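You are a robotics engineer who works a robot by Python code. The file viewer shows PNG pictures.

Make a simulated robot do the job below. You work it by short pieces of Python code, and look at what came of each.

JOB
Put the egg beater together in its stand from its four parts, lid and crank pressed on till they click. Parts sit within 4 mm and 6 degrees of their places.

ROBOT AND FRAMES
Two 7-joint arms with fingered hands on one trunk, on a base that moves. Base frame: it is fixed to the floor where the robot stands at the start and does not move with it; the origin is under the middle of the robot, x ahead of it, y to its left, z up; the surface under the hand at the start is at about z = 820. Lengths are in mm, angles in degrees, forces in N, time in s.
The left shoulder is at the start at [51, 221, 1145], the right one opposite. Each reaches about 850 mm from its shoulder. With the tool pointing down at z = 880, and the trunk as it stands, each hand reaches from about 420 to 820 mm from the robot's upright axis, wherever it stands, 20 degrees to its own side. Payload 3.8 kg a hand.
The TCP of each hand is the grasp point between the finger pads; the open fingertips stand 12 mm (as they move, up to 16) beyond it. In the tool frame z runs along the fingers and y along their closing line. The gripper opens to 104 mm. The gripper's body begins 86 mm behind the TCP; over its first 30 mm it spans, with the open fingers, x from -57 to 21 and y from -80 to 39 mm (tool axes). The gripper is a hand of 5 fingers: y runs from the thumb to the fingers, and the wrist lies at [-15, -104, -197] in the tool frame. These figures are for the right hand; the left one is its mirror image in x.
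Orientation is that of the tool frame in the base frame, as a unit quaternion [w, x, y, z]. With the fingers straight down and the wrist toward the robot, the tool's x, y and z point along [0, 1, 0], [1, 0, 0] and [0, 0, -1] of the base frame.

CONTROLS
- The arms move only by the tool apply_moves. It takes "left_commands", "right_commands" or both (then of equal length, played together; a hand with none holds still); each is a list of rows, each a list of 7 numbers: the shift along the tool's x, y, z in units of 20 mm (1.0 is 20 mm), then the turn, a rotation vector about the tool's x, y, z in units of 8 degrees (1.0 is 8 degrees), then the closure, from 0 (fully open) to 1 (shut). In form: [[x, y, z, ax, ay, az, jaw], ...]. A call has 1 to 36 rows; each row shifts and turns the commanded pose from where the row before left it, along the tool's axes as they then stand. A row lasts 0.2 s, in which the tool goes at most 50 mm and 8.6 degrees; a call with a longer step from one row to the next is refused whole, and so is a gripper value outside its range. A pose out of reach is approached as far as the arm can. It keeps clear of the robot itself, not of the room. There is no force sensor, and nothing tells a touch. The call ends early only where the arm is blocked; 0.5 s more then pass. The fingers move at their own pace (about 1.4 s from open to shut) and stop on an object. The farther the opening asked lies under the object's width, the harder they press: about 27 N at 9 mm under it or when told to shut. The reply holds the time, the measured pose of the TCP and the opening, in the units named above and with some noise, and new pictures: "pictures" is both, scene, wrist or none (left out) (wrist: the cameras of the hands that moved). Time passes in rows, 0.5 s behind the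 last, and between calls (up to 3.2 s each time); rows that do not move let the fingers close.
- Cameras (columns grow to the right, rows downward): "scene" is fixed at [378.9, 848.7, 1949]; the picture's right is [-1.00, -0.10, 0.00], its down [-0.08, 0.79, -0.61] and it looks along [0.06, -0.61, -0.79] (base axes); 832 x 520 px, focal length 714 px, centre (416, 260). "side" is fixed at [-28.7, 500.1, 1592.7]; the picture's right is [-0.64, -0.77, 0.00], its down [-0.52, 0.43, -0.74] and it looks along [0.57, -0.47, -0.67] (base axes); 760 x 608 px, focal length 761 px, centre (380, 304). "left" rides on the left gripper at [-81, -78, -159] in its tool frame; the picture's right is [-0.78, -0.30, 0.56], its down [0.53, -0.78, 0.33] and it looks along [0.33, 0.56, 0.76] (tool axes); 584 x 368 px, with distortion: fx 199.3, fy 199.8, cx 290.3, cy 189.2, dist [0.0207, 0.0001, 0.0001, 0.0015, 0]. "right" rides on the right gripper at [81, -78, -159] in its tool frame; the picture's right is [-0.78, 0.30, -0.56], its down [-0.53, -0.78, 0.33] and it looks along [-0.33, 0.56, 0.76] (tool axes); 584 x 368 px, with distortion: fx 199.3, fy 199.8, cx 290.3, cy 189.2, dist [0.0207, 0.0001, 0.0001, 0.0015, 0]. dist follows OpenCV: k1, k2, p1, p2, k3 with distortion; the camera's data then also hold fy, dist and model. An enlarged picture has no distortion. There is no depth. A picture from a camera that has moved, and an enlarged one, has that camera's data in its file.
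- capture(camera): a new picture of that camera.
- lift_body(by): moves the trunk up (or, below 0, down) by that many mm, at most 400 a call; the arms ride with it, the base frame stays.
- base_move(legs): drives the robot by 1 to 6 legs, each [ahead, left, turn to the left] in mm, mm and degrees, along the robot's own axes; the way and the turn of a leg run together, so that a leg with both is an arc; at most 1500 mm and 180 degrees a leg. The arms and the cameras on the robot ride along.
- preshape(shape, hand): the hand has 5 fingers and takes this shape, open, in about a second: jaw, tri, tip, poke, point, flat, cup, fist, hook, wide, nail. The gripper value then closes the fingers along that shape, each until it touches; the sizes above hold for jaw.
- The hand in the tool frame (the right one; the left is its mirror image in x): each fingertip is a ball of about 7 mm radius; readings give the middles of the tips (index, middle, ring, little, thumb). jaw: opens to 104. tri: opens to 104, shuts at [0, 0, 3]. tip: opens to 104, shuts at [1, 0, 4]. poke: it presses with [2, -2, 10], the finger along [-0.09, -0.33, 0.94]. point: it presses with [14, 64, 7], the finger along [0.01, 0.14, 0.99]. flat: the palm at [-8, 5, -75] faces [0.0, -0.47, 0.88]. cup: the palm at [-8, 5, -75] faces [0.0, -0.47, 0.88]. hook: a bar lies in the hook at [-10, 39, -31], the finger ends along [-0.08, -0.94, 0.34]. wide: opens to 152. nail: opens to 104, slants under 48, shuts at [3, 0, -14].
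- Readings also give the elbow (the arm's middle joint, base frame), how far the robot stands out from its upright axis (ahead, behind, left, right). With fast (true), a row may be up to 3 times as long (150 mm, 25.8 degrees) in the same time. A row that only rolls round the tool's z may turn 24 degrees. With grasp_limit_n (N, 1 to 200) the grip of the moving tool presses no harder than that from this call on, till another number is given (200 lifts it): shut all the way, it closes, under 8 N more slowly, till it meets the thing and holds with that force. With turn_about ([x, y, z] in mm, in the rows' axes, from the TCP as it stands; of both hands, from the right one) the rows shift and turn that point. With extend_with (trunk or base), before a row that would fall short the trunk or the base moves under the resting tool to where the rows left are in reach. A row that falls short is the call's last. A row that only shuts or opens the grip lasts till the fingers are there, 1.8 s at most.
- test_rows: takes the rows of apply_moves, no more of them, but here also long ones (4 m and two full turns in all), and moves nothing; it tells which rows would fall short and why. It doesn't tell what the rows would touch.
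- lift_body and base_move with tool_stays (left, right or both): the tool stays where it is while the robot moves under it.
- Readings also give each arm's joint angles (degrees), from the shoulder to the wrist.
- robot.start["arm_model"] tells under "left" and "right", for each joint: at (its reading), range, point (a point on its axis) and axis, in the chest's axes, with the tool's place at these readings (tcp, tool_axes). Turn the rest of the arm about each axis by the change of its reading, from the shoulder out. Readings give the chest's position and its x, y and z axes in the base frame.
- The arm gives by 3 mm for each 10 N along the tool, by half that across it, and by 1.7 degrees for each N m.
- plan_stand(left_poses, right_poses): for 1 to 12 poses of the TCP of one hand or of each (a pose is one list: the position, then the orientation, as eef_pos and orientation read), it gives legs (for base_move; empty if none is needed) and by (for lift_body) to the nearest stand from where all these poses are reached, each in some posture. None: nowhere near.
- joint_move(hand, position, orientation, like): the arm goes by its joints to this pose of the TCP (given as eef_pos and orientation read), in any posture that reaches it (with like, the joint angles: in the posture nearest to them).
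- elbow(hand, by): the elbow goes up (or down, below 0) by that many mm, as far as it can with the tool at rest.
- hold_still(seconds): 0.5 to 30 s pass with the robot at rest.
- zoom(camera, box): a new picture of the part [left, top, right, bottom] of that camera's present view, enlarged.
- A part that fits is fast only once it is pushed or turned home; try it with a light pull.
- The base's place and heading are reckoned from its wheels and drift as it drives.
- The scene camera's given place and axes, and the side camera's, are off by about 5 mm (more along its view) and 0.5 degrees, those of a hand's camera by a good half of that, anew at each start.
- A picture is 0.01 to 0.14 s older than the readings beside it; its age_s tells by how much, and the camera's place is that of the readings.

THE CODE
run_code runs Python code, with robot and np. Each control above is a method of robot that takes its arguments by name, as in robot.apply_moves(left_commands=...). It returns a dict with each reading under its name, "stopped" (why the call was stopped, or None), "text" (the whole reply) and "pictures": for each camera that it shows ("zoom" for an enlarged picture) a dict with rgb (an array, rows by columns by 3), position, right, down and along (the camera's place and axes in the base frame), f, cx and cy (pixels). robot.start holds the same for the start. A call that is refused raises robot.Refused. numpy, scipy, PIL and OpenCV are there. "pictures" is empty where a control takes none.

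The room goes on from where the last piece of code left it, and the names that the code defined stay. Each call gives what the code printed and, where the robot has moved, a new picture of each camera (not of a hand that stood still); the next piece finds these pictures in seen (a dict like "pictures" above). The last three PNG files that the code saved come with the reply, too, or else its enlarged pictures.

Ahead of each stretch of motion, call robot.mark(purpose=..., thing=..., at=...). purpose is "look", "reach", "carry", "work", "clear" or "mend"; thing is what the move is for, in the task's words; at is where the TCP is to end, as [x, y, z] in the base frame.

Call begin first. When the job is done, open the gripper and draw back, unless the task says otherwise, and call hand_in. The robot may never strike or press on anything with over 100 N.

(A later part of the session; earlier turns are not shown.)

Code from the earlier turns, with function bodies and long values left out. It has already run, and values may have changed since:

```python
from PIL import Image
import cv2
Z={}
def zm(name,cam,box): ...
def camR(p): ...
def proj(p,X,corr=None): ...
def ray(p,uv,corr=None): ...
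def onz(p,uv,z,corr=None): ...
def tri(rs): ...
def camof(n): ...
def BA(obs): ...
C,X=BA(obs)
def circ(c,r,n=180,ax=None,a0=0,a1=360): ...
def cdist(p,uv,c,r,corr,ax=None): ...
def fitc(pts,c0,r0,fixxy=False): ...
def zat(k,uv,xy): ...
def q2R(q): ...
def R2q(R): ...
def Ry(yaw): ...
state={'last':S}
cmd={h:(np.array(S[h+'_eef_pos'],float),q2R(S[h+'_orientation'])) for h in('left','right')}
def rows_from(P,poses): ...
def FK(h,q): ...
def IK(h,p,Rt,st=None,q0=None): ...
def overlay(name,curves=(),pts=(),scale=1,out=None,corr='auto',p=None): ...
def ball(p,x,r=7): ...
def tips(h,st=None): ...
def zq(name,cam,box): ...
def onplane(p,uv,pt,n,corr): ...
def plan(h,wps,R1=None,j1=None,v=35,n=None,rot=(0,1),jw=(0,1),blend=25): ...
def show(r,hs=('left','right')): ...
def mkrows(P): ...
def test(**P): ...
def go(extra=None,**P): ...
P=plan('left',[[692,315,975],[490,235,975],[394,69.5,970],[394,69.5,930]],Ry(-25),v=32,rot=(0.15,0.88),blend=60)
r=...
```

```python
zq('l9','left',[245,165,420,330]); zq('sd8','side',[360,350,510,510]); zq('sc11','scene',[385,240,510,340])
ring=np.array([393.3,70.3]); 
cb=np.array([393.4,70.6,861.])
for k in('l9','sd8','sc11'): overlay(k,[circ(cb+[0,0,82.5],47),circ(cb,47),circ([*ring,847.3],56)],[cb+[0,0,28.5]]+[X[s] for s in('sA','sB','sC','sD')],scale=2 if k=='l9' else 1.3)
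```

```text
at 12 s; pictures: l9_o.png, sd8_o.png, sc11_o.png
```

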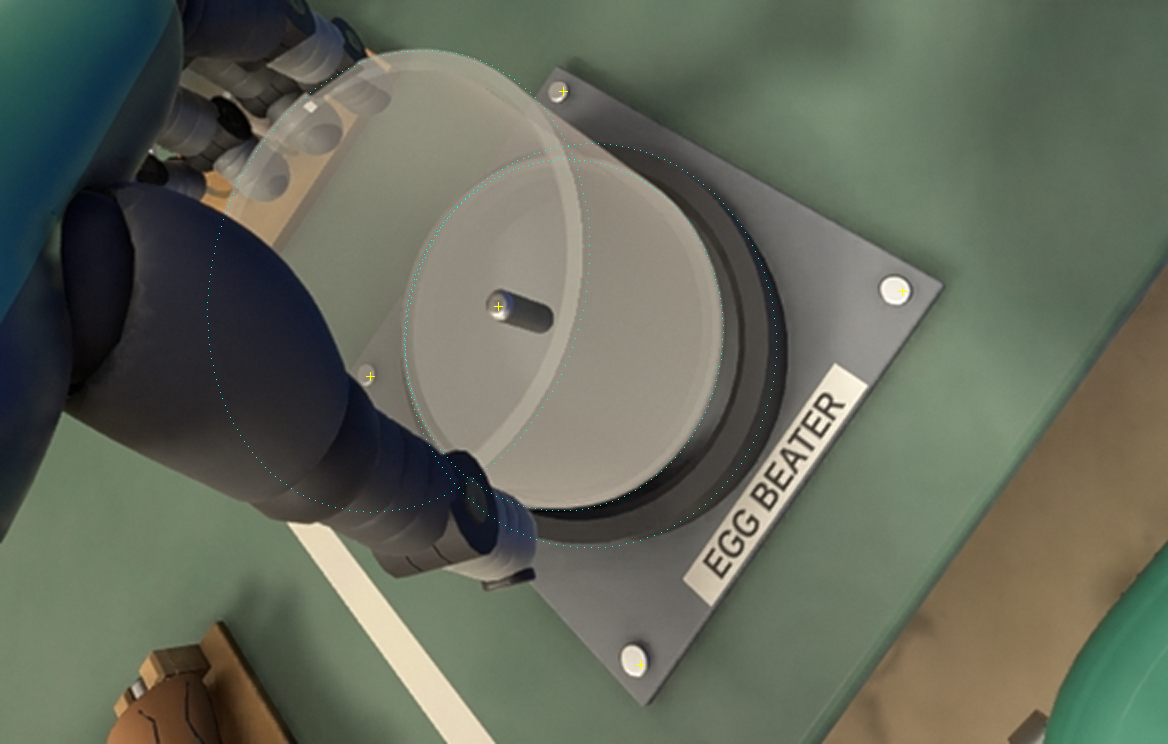

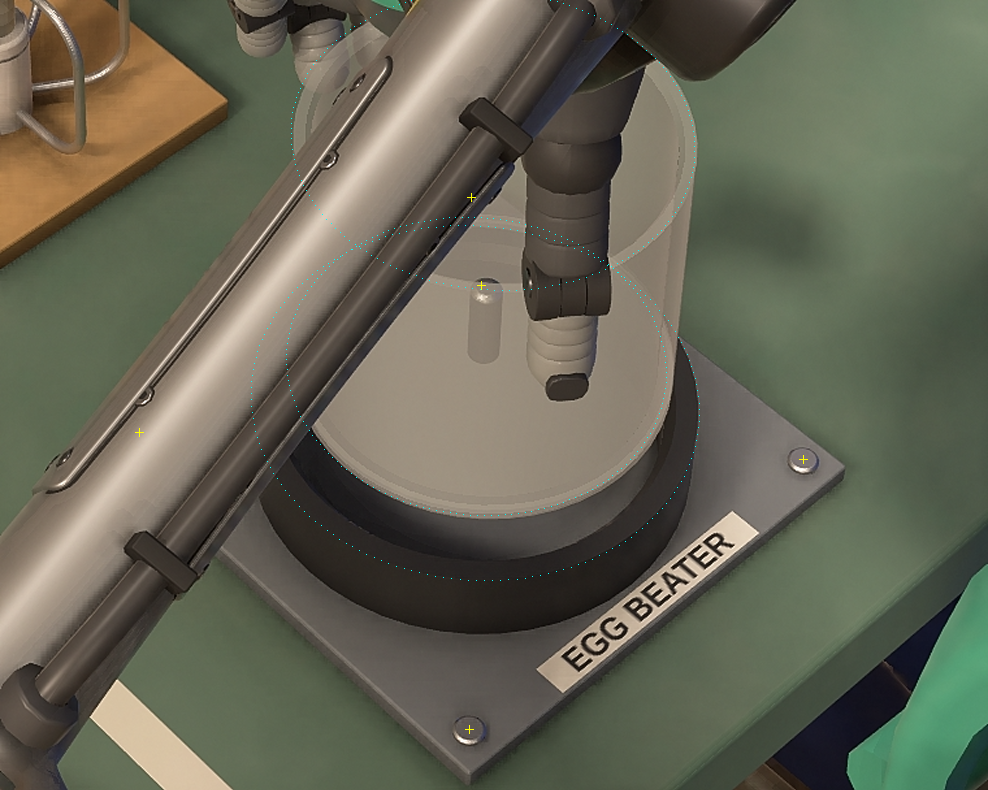

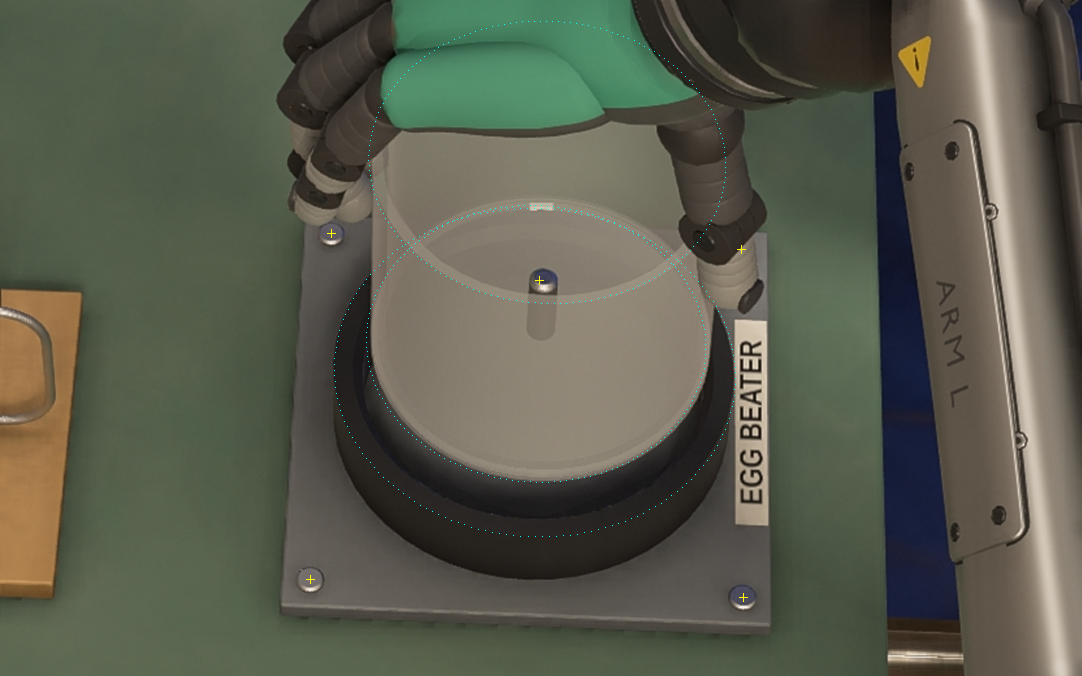

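```python
robot.mark(purpose='carry',thing='cup into the stand',at=[395.1,69.5,893.5])
P=plan('left',[[395.1,69.5,922],[395.1,69.5,893.5]],v=8,blend=3)
r=go(left=P)
zq('sd9','side',[360,350,510,510]); zq('sc12','scene',[385,240,510,340])
cb=np.array([393.3,70.3,825.5])
for k in('sd9','sc12'): overlay(k,[circ(cb+[0,0,82.5],47),circ(cb,47),circ([*ring,847.3],56)],[cb+[0,0,28.5]],scale=1.3)
```

```text
t 13.3 stopped None
left [394.1  69.3 897.1] err [-1.  -0.2  3.6] rot err [0.25 0.03 0.09] gap 94.7 
  tips [[-5.8, 49.2, 3.9], [10.1, 49.4, 4.1], [27.5, 42.9, 0.3], [42.6, 44.5, -14.1], [0.2, -56.0, 3.0]] 
  q [54.5, 50.5, -58.6, 138.6, 39.8, -82.8, 50.3] elbow [211.7, 432.4, 1014.3]
base [-0.8, 0.9, -0.0] chest [11.0, -0.8, 1150.0]
at 13 s; pictures: scene, left, side, sd9_o.png, sc12_o.png
```

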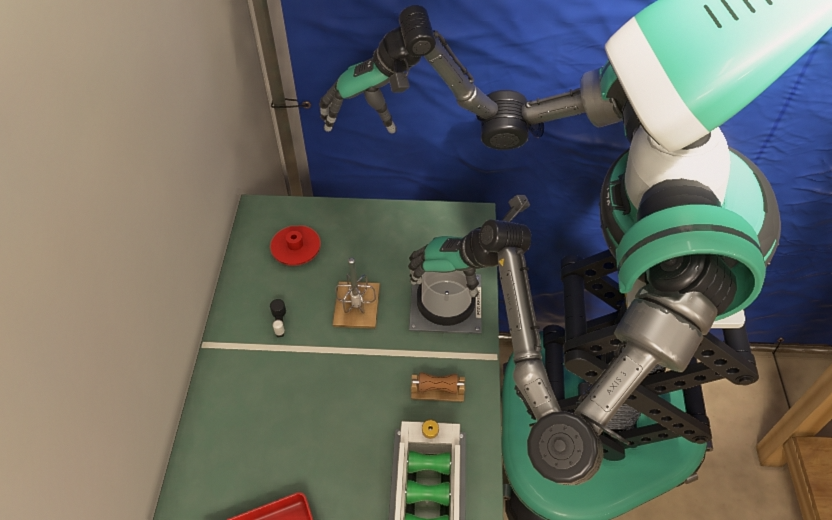

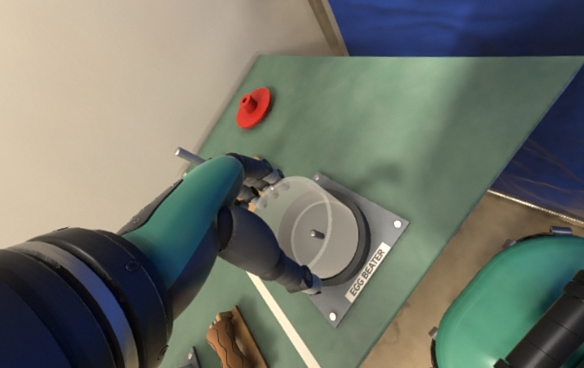

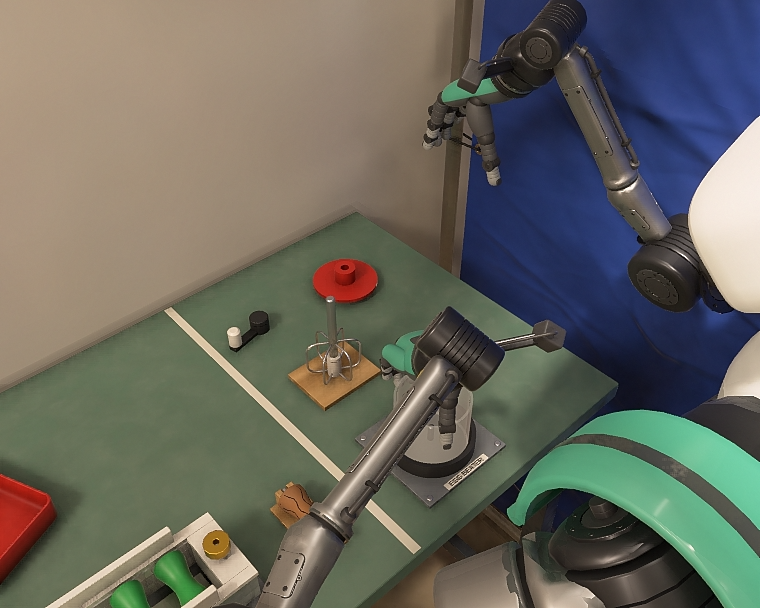

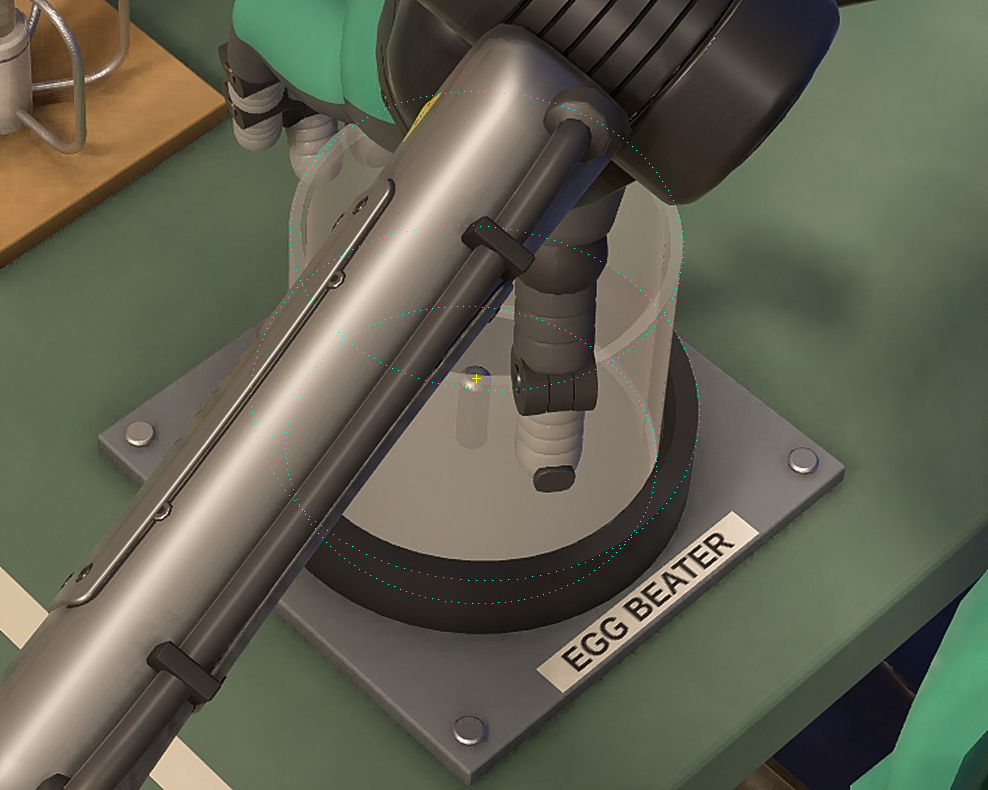

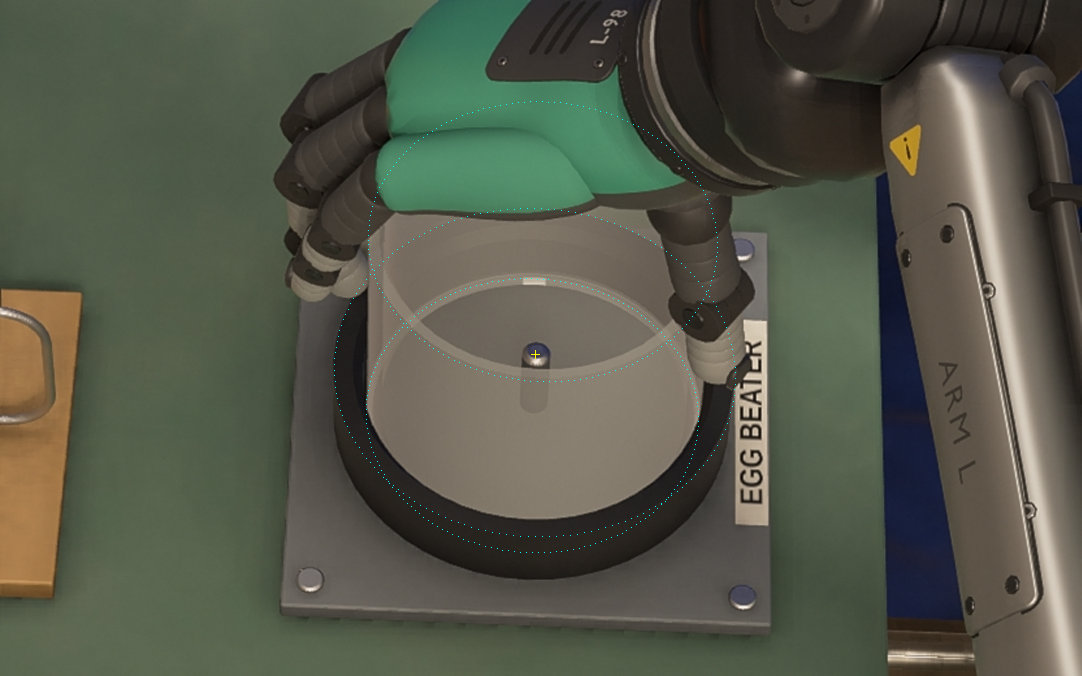

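```python
robot.mark(purpose='clear',thing='cup',at=[670,300,965])
p0,Ra=cmd['left']
P=[(p0,Ra,0.2)]
r=go(left=P)
P=plan('left',[[395,70,975],[490,240,985],[670,300,965]],Ry(0),v=38,rot=(0.15,1),blend=50)
if test(left=P): r=go(left=P)
robot.mark(purpose='reach',thing='whisk',at=[563,93,935])
r=robot.preshape(shape='tri',hand='right'); state['last']=r; show(r,['right'])
```

```text
t 14.8 stopped None
left [394.2  68.5 895.8] err [-0.9 -1.   2.3] rot err [ 0.16 -0.04  0.09] gap 122.9 
  tips [[-6.1, 66.8, -2.7], [11.1, 68.0, -1.3], [27.9, 69.0, -6.0], [41.8, 60.2, -20.7], [0.3, -68.4, -3.1]] 
  q [54.2, 50.6, -58.8, 138.5, 39.5, -82.4, 50.3] elbow [209.0, 432.3, 1016.1]
base [-0.8, 0.9, -0.0] chest [11.4, -0.7, 1149.9]
TEST every row is in reach
t 18.5 stopped None
left [668.3 300.6 966.8] err [-1.7  0.6  1.8] rot err [-0.16  0.16  0.  ] gap 122.6 
  tips [[-6.1, 66.8, -2.7], [11.1, 68.0, -1.3], [27.9, 69.0, -6.0], [42.9, 63.7, -23.7], [-0.2, -67.8, -4.9]] 
  q [73.0, 43.9, -46.3, 77.1, 52.3, -75.0, 21.4] elbow [265.4, 408.2, 1068.6]
base [-0.8, 0.9, -0.0] chest [12.7, -0.5, 1150.0]
t 19.4 stopped None
right [ 574.7 -137.5 1069.2] err [-0.2 -0.2  0.1] rot err [0. 0. 0.] gap 102.0 
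  tips [[8.0, 58.1, 3.0], [-9.1, 58.7, 3.1], [-24.8, -6.7, -51.5], [-36.0, -9.8, -54.5], [0.7, -58.8, 1.8]] 
  q [63.3, 8.7, -17.7, 101.0, 14.8, -115.2, 21.0] elbow [305.3, -258.3, 1002.0]
base [-0.8, 0.9, -0.0] chest [12.7, -0.6, 1150.0]
at 19 s; pictures: scene, left, side
```

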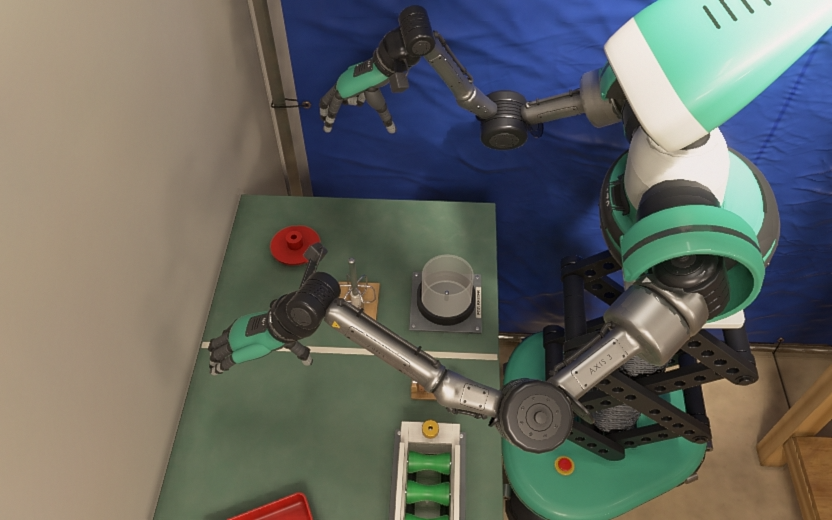

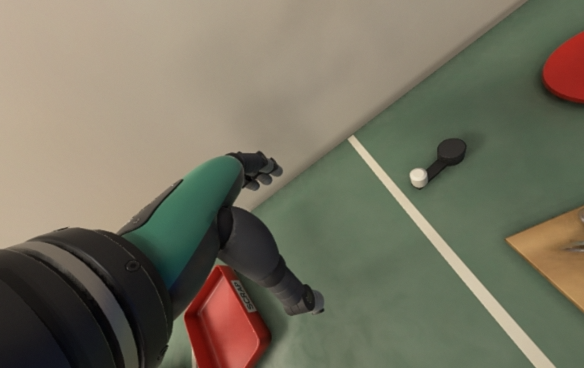

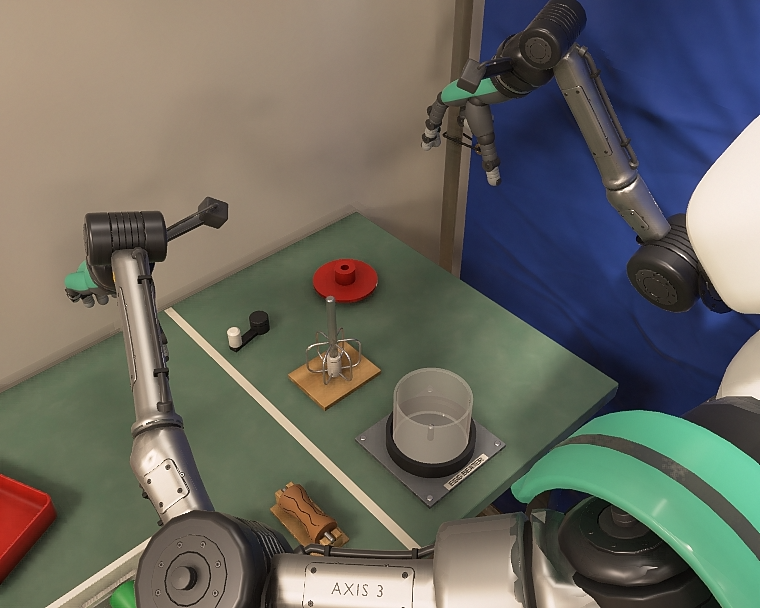

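```python
zq('sd10','side',[375,355,495,490]); zq('sc13','scene',[395,245,505,335])
cb=np.array([393.3,70.3,825.5])
for k in('sd10','sc13'): overlay(k,[circ(cb+[0,0,82.5],47),circ(cb+[0,0,82.5],44)],[cb+[0,0,28.5],cb+[0,0,4]],scale=1.3)
P=plan('right',[[563,88,1040],[563,93,985]],Ry(20),j1=0.58,v=35,blend=50,rot=(0,0.9))
if test(right=P): r=go(right=P)
```

```text
TEST every row is in reach
t 22.1 stopped None
right [562.1  92.7 984.3] err [-0.9 -0.3 -0.7] rot err [ 0.16  0.03 -0.21] gap 41.1 
  tips [[7.5, 27.2, 4.9], [-9.0, 26.9, 3.2], [-25.3, -7.2, -55.9], [-35.9, -8.4, -62.2], [0.1, -27.7, 3.0]] 
  q [79.4, 7.4, -61.3, 85.7, 40.5, -87.1, 44.1] elbow [334.6, -234.6, 1063.7]
base [-0.8, 0.9, -0.0] chest [11.0, 1.2, 1149.7]
at 22 s; pictures: scene, right, side, sd10_o.png, sc13_o.png
```

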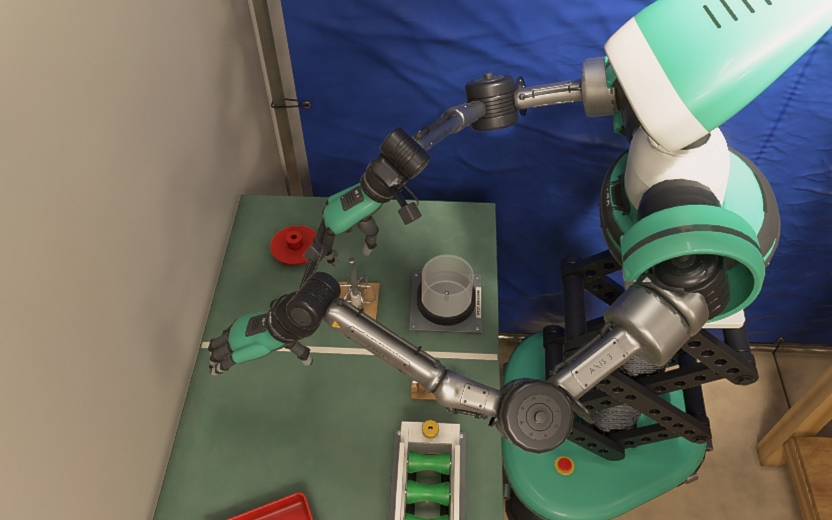

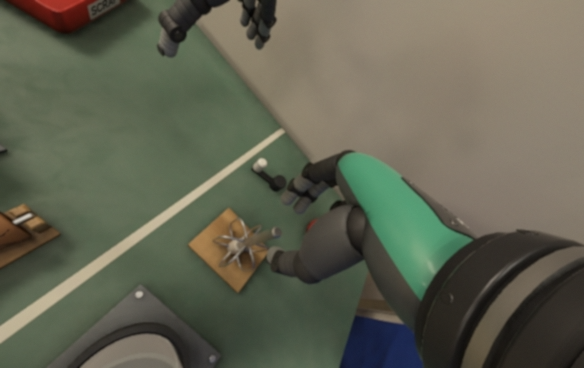

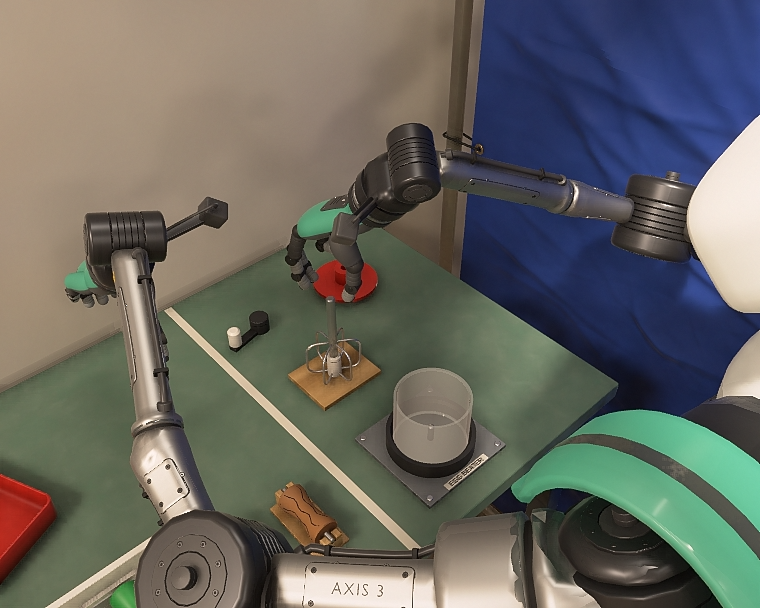

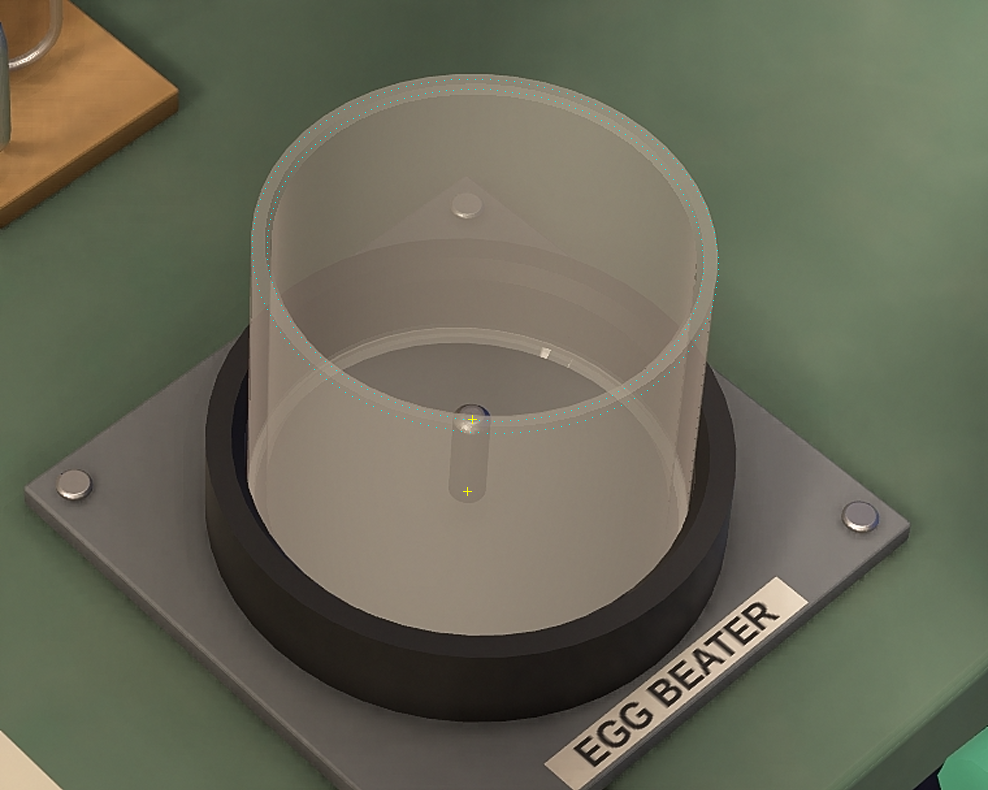

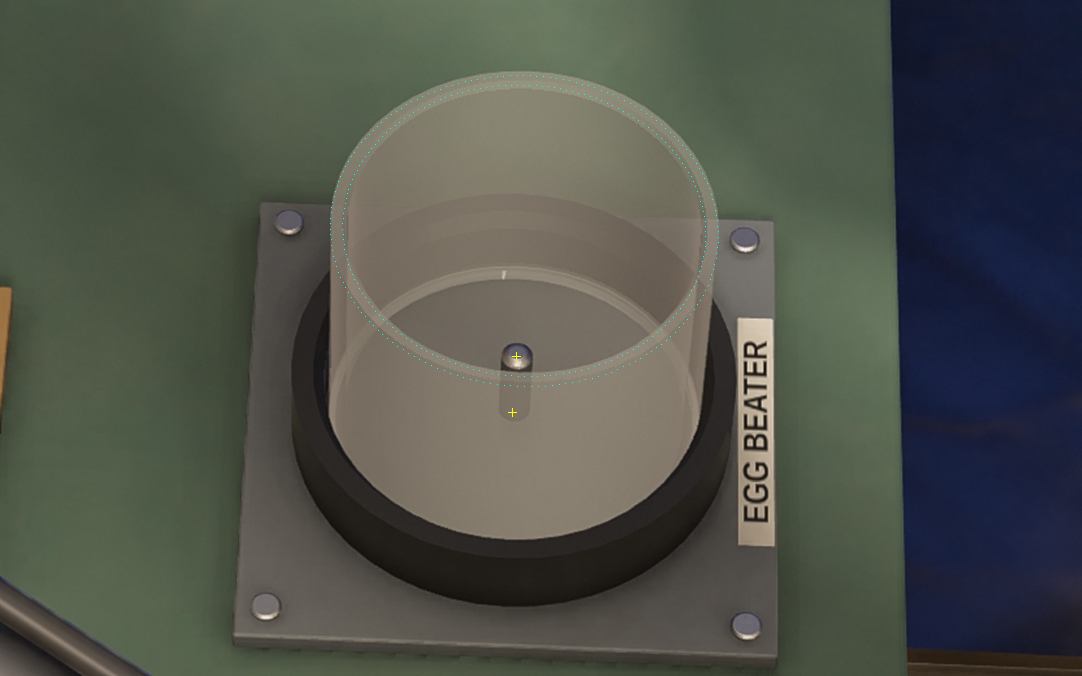

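```python
zq('r5','right',[185,160,345,300]); zq('sd11','side',[275,220,395,340]); zq('sc14','scene',[300,215,400,290])
T=tips('right')[[0,1,4]]; print(T)
for k in('r5','sd11','sc14'): overlay(k,[ball(Z[k],t) for t in T]+[circ(X['shaft']-[0,0,2],6,40)],[X['shaft']]+[X[w] for w in('w1','w2','w3','w4')],scale=2 if k=='r5' else 1.2)
print(Z['r5']['position'],q2R(r['right_orientation']).T@(Z['r5']['position']-r['right_eef_pos']))
```

```text
[[585.15 108.98 979.43]
 [590.46  93.35 981.09]
 [536.    83.42 981.29]]
[ 460.3  142.6 1143.9] [  81.87  -78.81 -159.41]
at 22 s; pictures: r5_o.png, sd11_o.png, sc14_o.png
```

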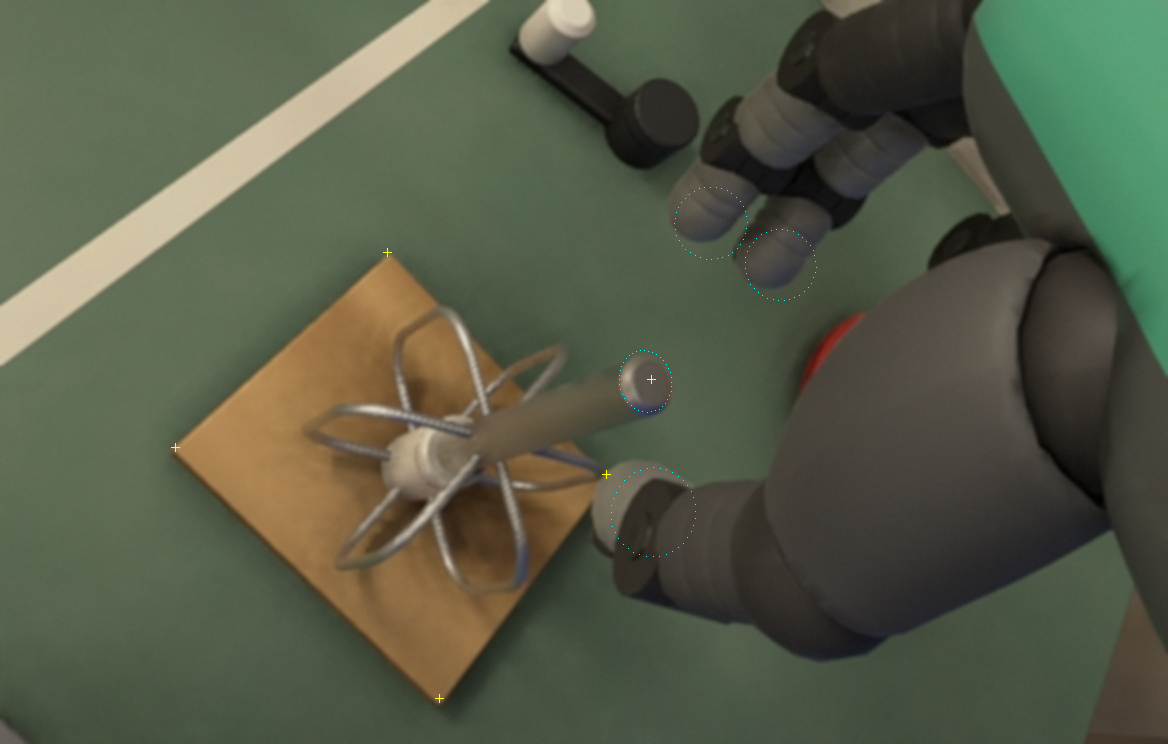

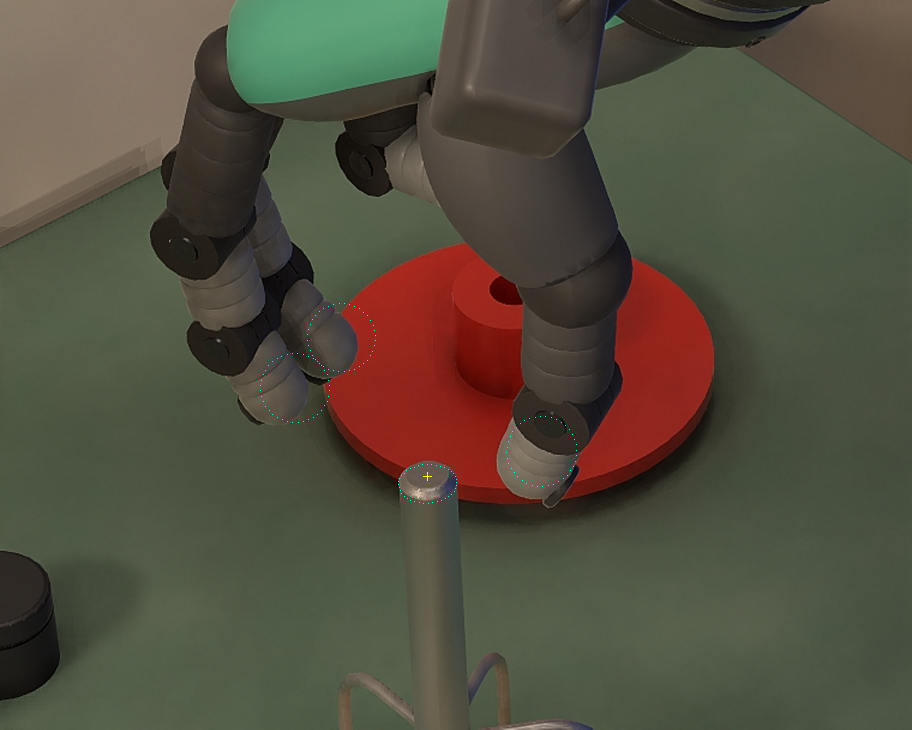

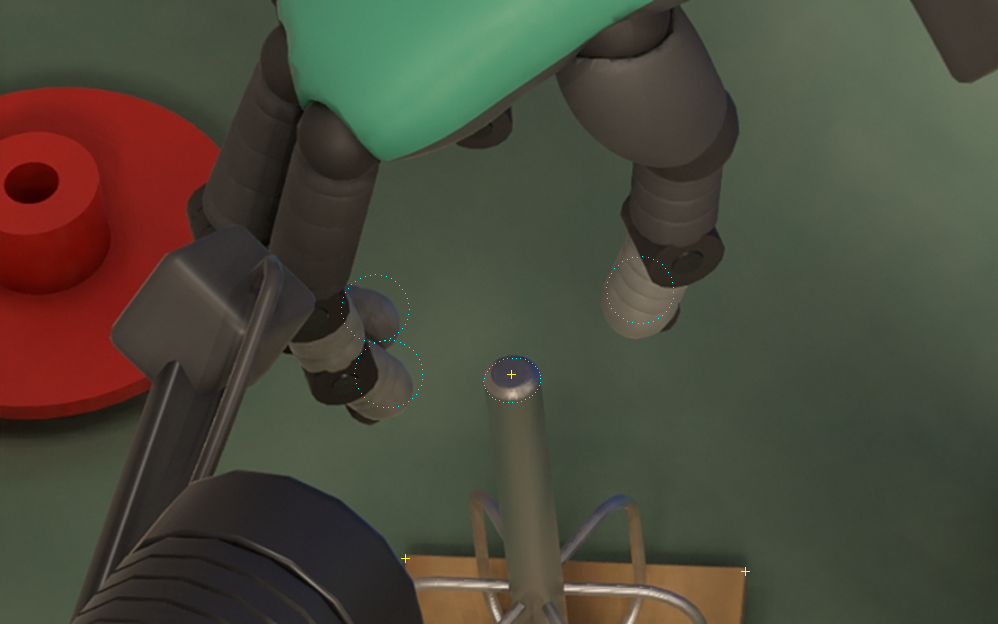

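```python
def tr(o,Cc=None,pr=True):
    Cc=Cc or C
    rs=[ray(Z[k],np.array(uv[:2],float)/(uv[2] if len(uv)>2 else 1),Cc.get(k,Cc[camof(k)])) for k,uv in o.items()]; x=tri(rs)
    if pr: print(x,'miss',[round(float(np.linalg.norm(np.cross(x-c,d))),2) for c,d in rs])
    return x
vi=tr({'sd11':(278,395,1.2),'sc14':(384,388,1.2),'r5':(701,210,2)})
vm=tr({'sd11':(328,346,1.2),'sc14':(372,315,1.2),'r5':(772,257,2)})
vt=tr({'sd11':(534,463,1.2),'sc14':(637,303,1.2),'r5':(637,505,2)})
vs=tr({'sd11':(428,477,1.2),'sc14':(512,373,1.2),'r5':(652,382,2)})
print(np.array([vi,vm,vt])-T)
R_=cmd['right'][1]
for v in(vi,vm,vt,vs): print(R_.T@(v-cmd['right'][0]))
```

```text
[585.77 112.31 978.86] miss [0.37, 0.18, 0.33]
[590.77  95.63 980.46] miss [0.89, 0.69, 0.29]
[536.24  85.17 978.74] miss [0.11, 0.34, 0.43]
[563.24  92.15 960.72] miss [0.26, 0.1, 0.18]
[[ 0.62  3.33 -0.58]
 [ 0.31  2.28 -0.63]
 [ 0.24  1.75 -2.55]]
[10.35 28.    6.14]
[-7.03 26.99  4.54]
[  1.8  -27.83   6.26]
[-0.88 -0.07 24.28]
at 22 s; pictures: none, as the robot has not moved
```

```python
robot.mark(purpose='reach',thing='whisk',at=[562.9,90.3,941])
P=plan('right',[[562.9,90.3,970],[562.9,90.3,941]],j1=0.72,v=14,blend=8)
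P+=[(P[-1][0],P[-1][1],1.0)]*3
r=go(right=P,extra=dict(grasp_limit_n=16))
zq('r6','right',[185,160,345,300]); zq('sd12','side',[265,270,400,410]); zq('sc15','scene',[300,225,410,315])
T=tips('right')[[0,1,4]]; print(T)
for k in('r6','sd12','sc15'): overlay(k,[ball(Z[k],t) for t in T]+[circ(X['shaft']-[0,0,2],6,40),circ([563.2,92.6,824.5],10,60)],[X['shaft']]+[X[w] for w in('w1','w2','w3','w4')],scale=2 if k=='r6' else 1.2)
```

```text
t 26.2 stopped None
right [560.9  90.6 940.8] err [-2.   0.3 -0.2] rot err [-0.07 -0.09 -0.21] gap 0.4 
  tips [[8.6, 7.9, 3.8], [-7.8, 9.9, 3.6], [-24.6, -5.6, -64.4], [-37.3, -6.1, -69.9], [1.1, -8.6, 3.1]] 
  q [74.9, 8.9, -63.5, 86.9, 37.3, -83.5, 45.0] elbow [323.4, -240.1, 1042.4]
base [-0.8, 0.9, -0.0] chest [11.3, 1.2, 1149.6]
[[565.43 101.36 937.  ]
 [572.86  86.61 937.22]
 [552.44  88.72 937.69]]
at 26 s; pictures: scene, right, side, r6_o.png, sd12_o.png, sc15_o.png
```

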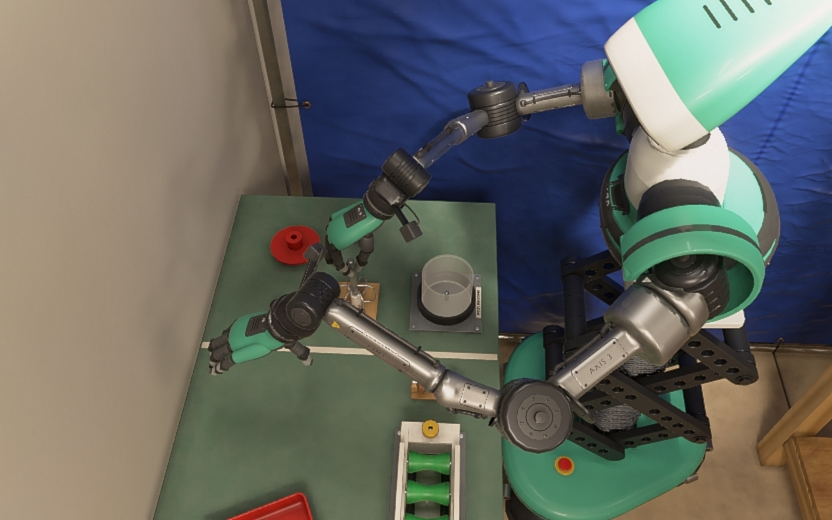

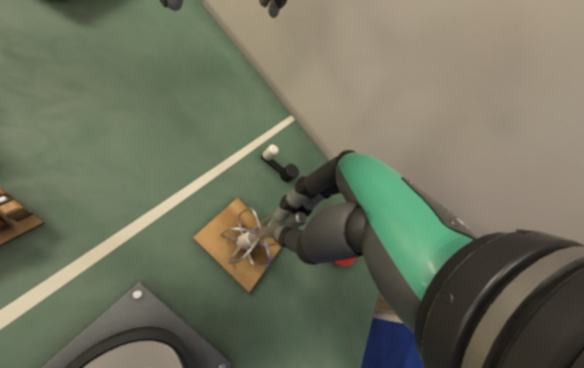

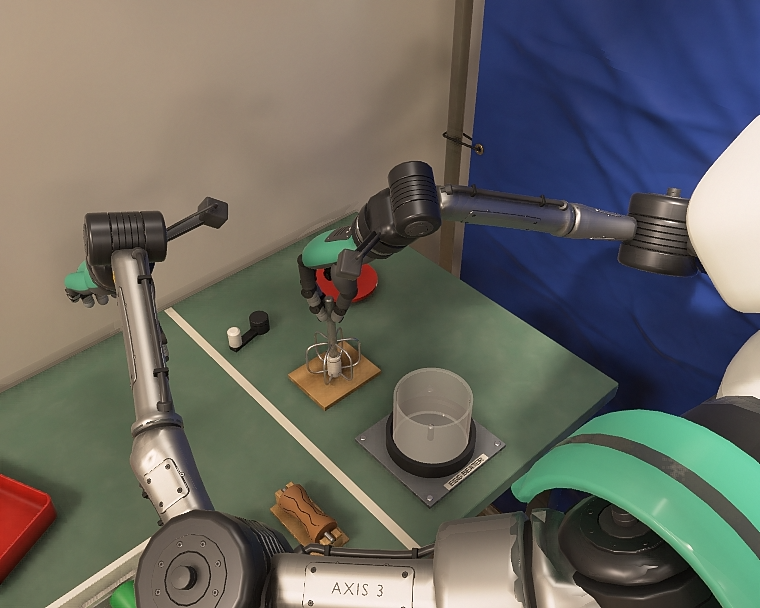

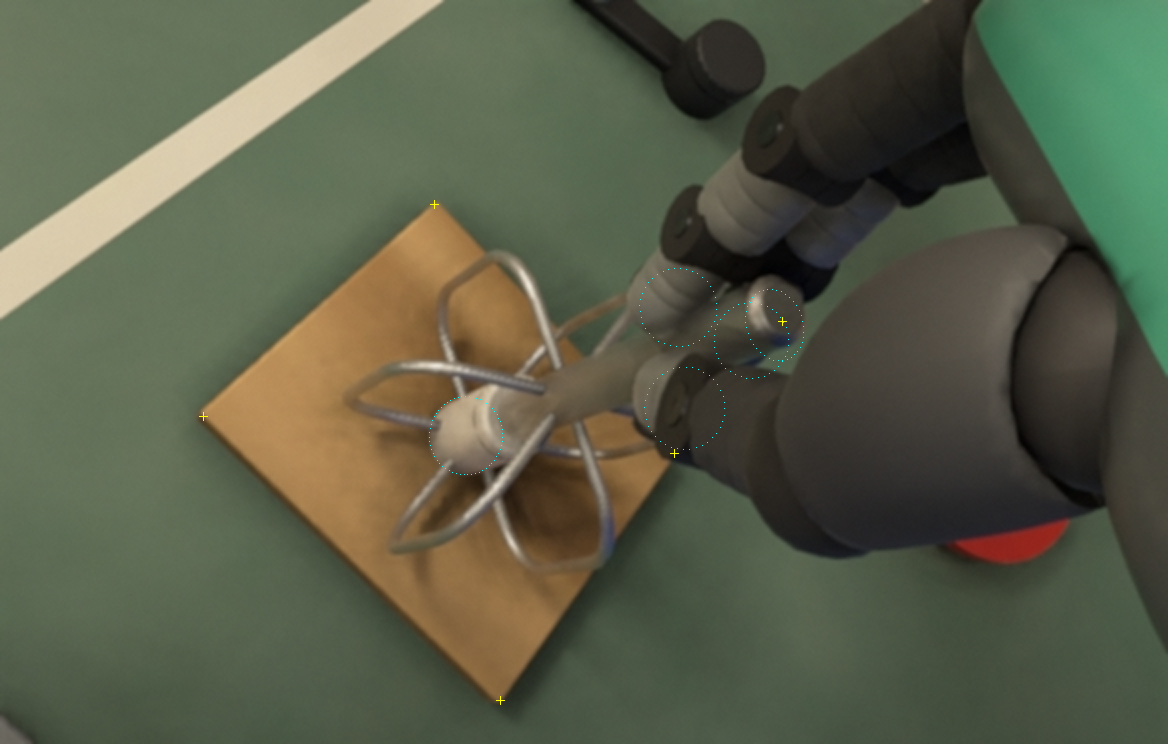

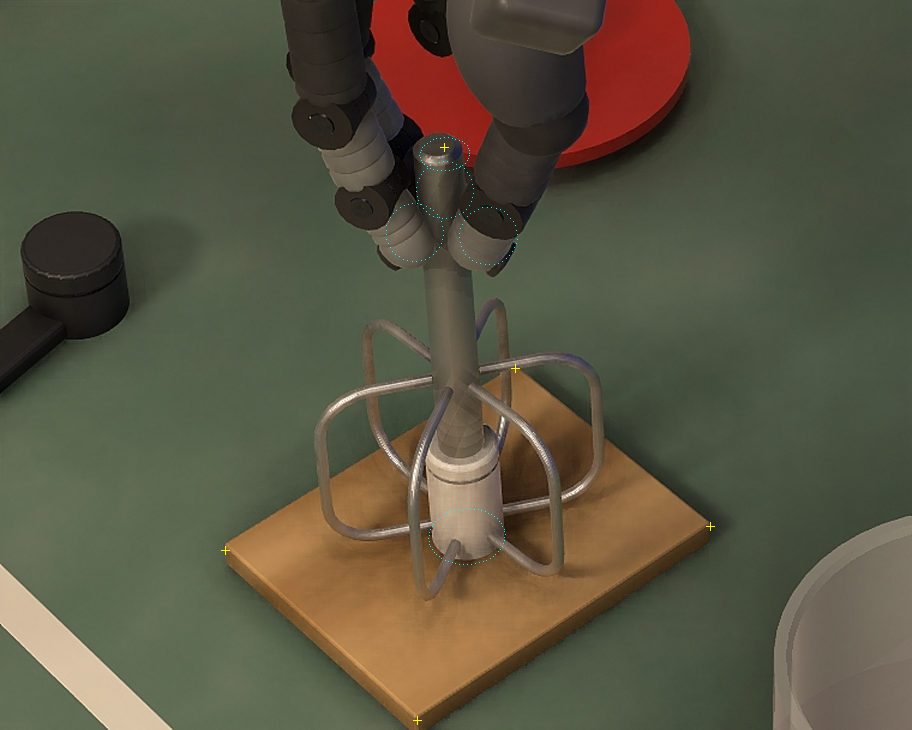

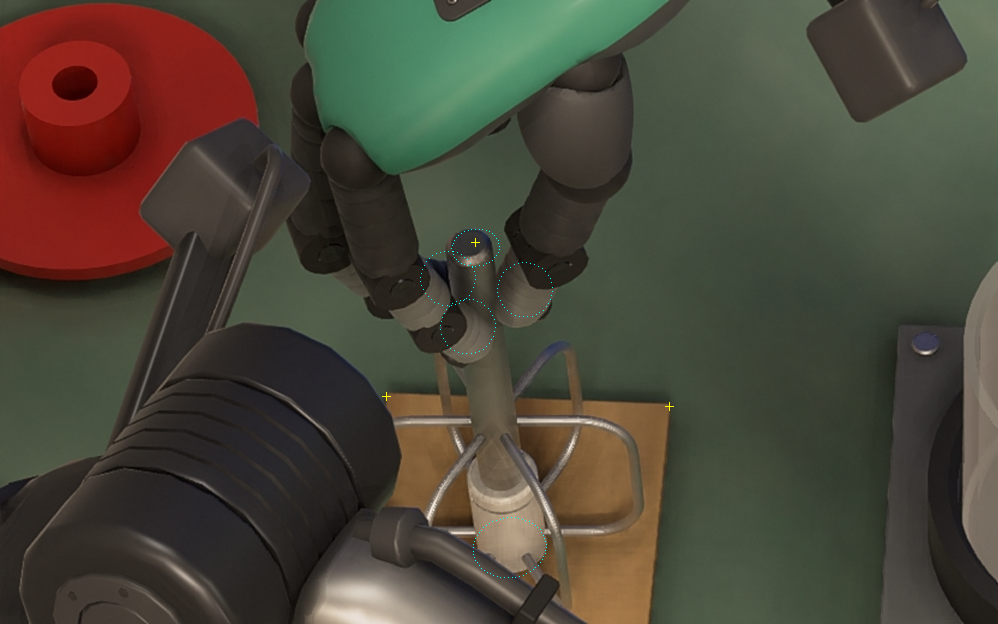

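```python
robot.mark(purpose='carry',thing='whisk onto the pin in the cup',at=[394,68.5,946])
P=plan('right',[[562.9,90.3,1047],[394,68.5,1047],[394,68.5,1037]],Ry(40),v=24,rot=(0.3,0.93),blend=45)
print(len(P)); print(np.array([p[0] for p in P]))
if test(right=P): r=go(right=P)
```

```text
15
[[ 562.9    90.3   945.48]
 [ 562.9    90.3   956.7 ]
 [ 562.9    90.3   974.65]
 [ 562.9    90.3   996.88]
 [ 560.82   90.03 1018.93]
 [ 549.65   88.59 1037.68]
 [ 529.53   85.99 1046.07]
 [ 507.53   83.15 1047.  ]
 [ 485.48   80.31 1047.  ]
 [ 463.43   77.46 1047.  ]
 [ 441.38   74.62 1047.  ]
 [ 419.33   71.77 1047.  ]
 [ 401.53   69.47 1047.  ]
 [ 394.     68.5  1041.48]
 [ 394.     68.5  1037.  ]]
TEST every row is in reach
t 29.6 stopped None
right [ 391.9   73.9 1038.6] err [-2.1  5.4  1.6] rot err [-0.2  -0.16  0.1 ] gap 0.9 
  tips [[7.8, 6.7, 3.8], [-10.5, 8.9, 3.8], [-25.3, -4.1, -65.1], [-37.6, -4.2, -70.0], [-0.7, -7.6, 3.1]] 
  q [79.3, 19.2, -57.7, 121.7, 56.8, -97.2, 46.0] elbow [323.9, -294.6, 1066.8]
base [-0.8, 1.2, -0.0] chest [10.8, 5.4, 1151.0]
at 30 s; pictures: scene, right, left, side
```

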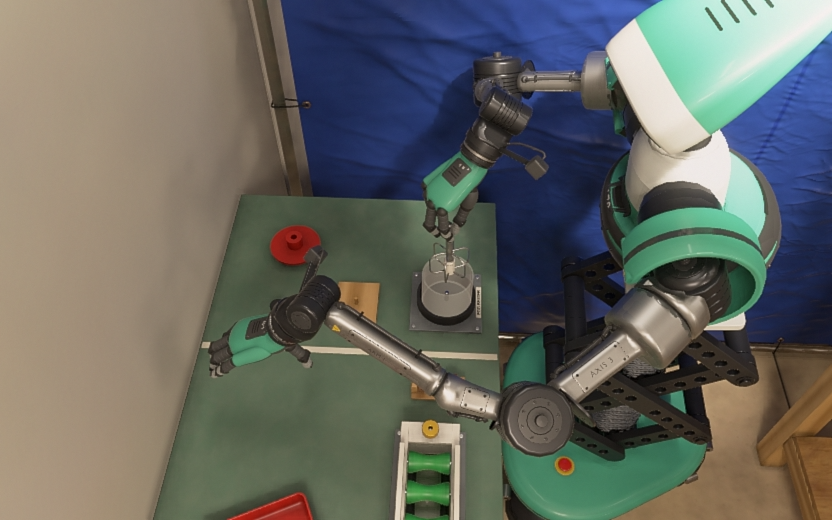

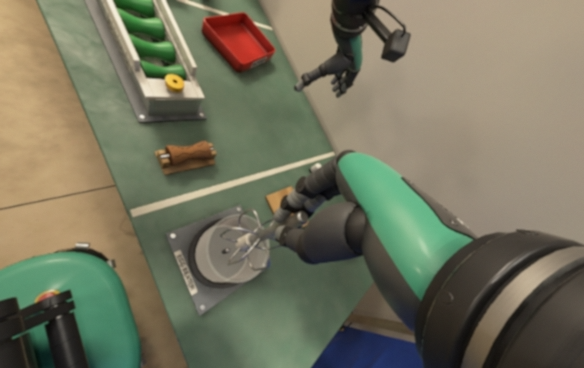

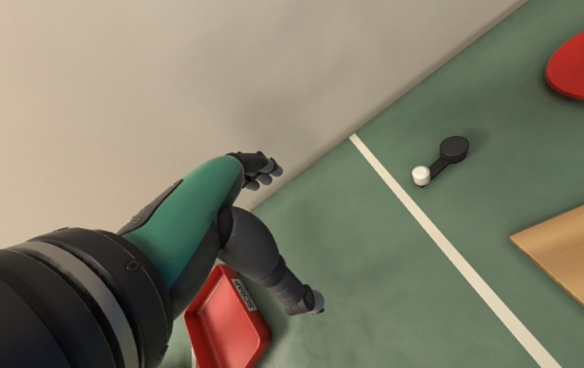

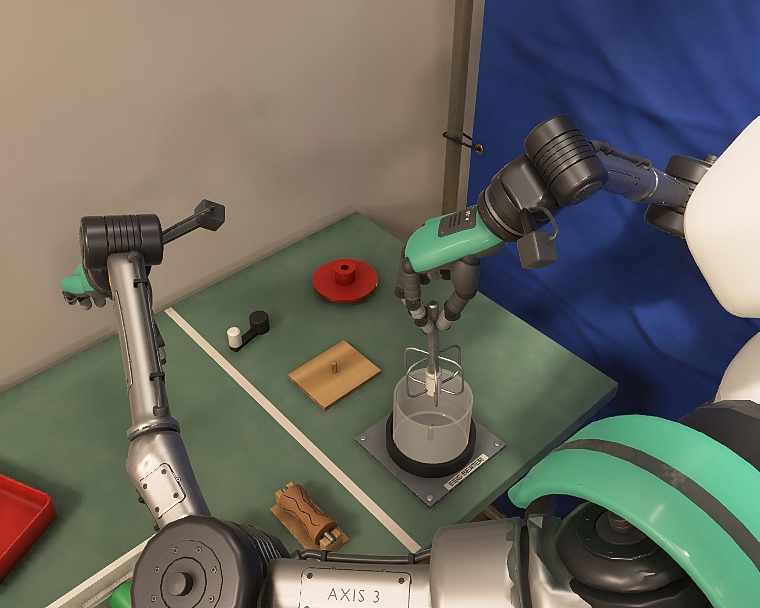

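```python
r=robot.hold_still(seconds=1.0); state['last']=r; show(r); print(r['chest axes'])
zq('r7','right',[160,170,320,320]); zq('sd13','side',[370,290,500,445]); zq('sc16','scene',[400,215,500,310])
wb=np.array([393.3,70.3,920.5]); wt=wb+[0,0,137]
for k in('r7','sd13','sc16'): overlay(k,[circ(wt-[0,0,2],6,40),circ(wb,9.5,60),circ([393.3,70.3,908.7],47)],[wt,[393.3,70.3,854]],scale=2 if k=='r7' else 1.5)
```

```text
t 30.6 stopped None
left [668.6 304.  964.2] err [-1.4  4.  -0.8] rot err [-0.41  0.08 -0.16] gap 122.6 
  tips [[-6.1, 66.8, -2.7], [11.1, 68.0, -1.3], [27.9, 69.0, -6.0], [42.9, 63.7, -23.7], [-0.2, -67.8, -4.9]] 
  q [72.9, 43.8, -46.3, 76.9, 52.2, -74.7, 21.4] elbow [265.3, 407.2, 1065.0]
right [ 391.7   73.8 1038.5] err [-2.3  5.3  1.5] rot err [-0.26 -0.01  0.1 ] gap 0.8 
  tips [[8.8, 5.3, 2.7], [-10.5, 8.9, 3.8], [-25.3, -4.1, -65.1], [-37.6, -4.2, -70.0], [-0.3, -6.6, 2.7]] 
  q [79.3, 19.1, -57.7, 121.8, 56.8, -97.3, 46.1] elbow [323.9, -294.6, 1066.8]
base [-0.8, 0.9, -0.0] chest [10.9, 5.4, 1151.0]
[[0.9898, -0.0005, -0.1424], [-0.0001, 1.0, -0.0042], [0.1424, 0.0042, 0.9898]]
at 31 s; pictures: scene, side, r7_o.png, sd13_o.png, sc16_o.png
```

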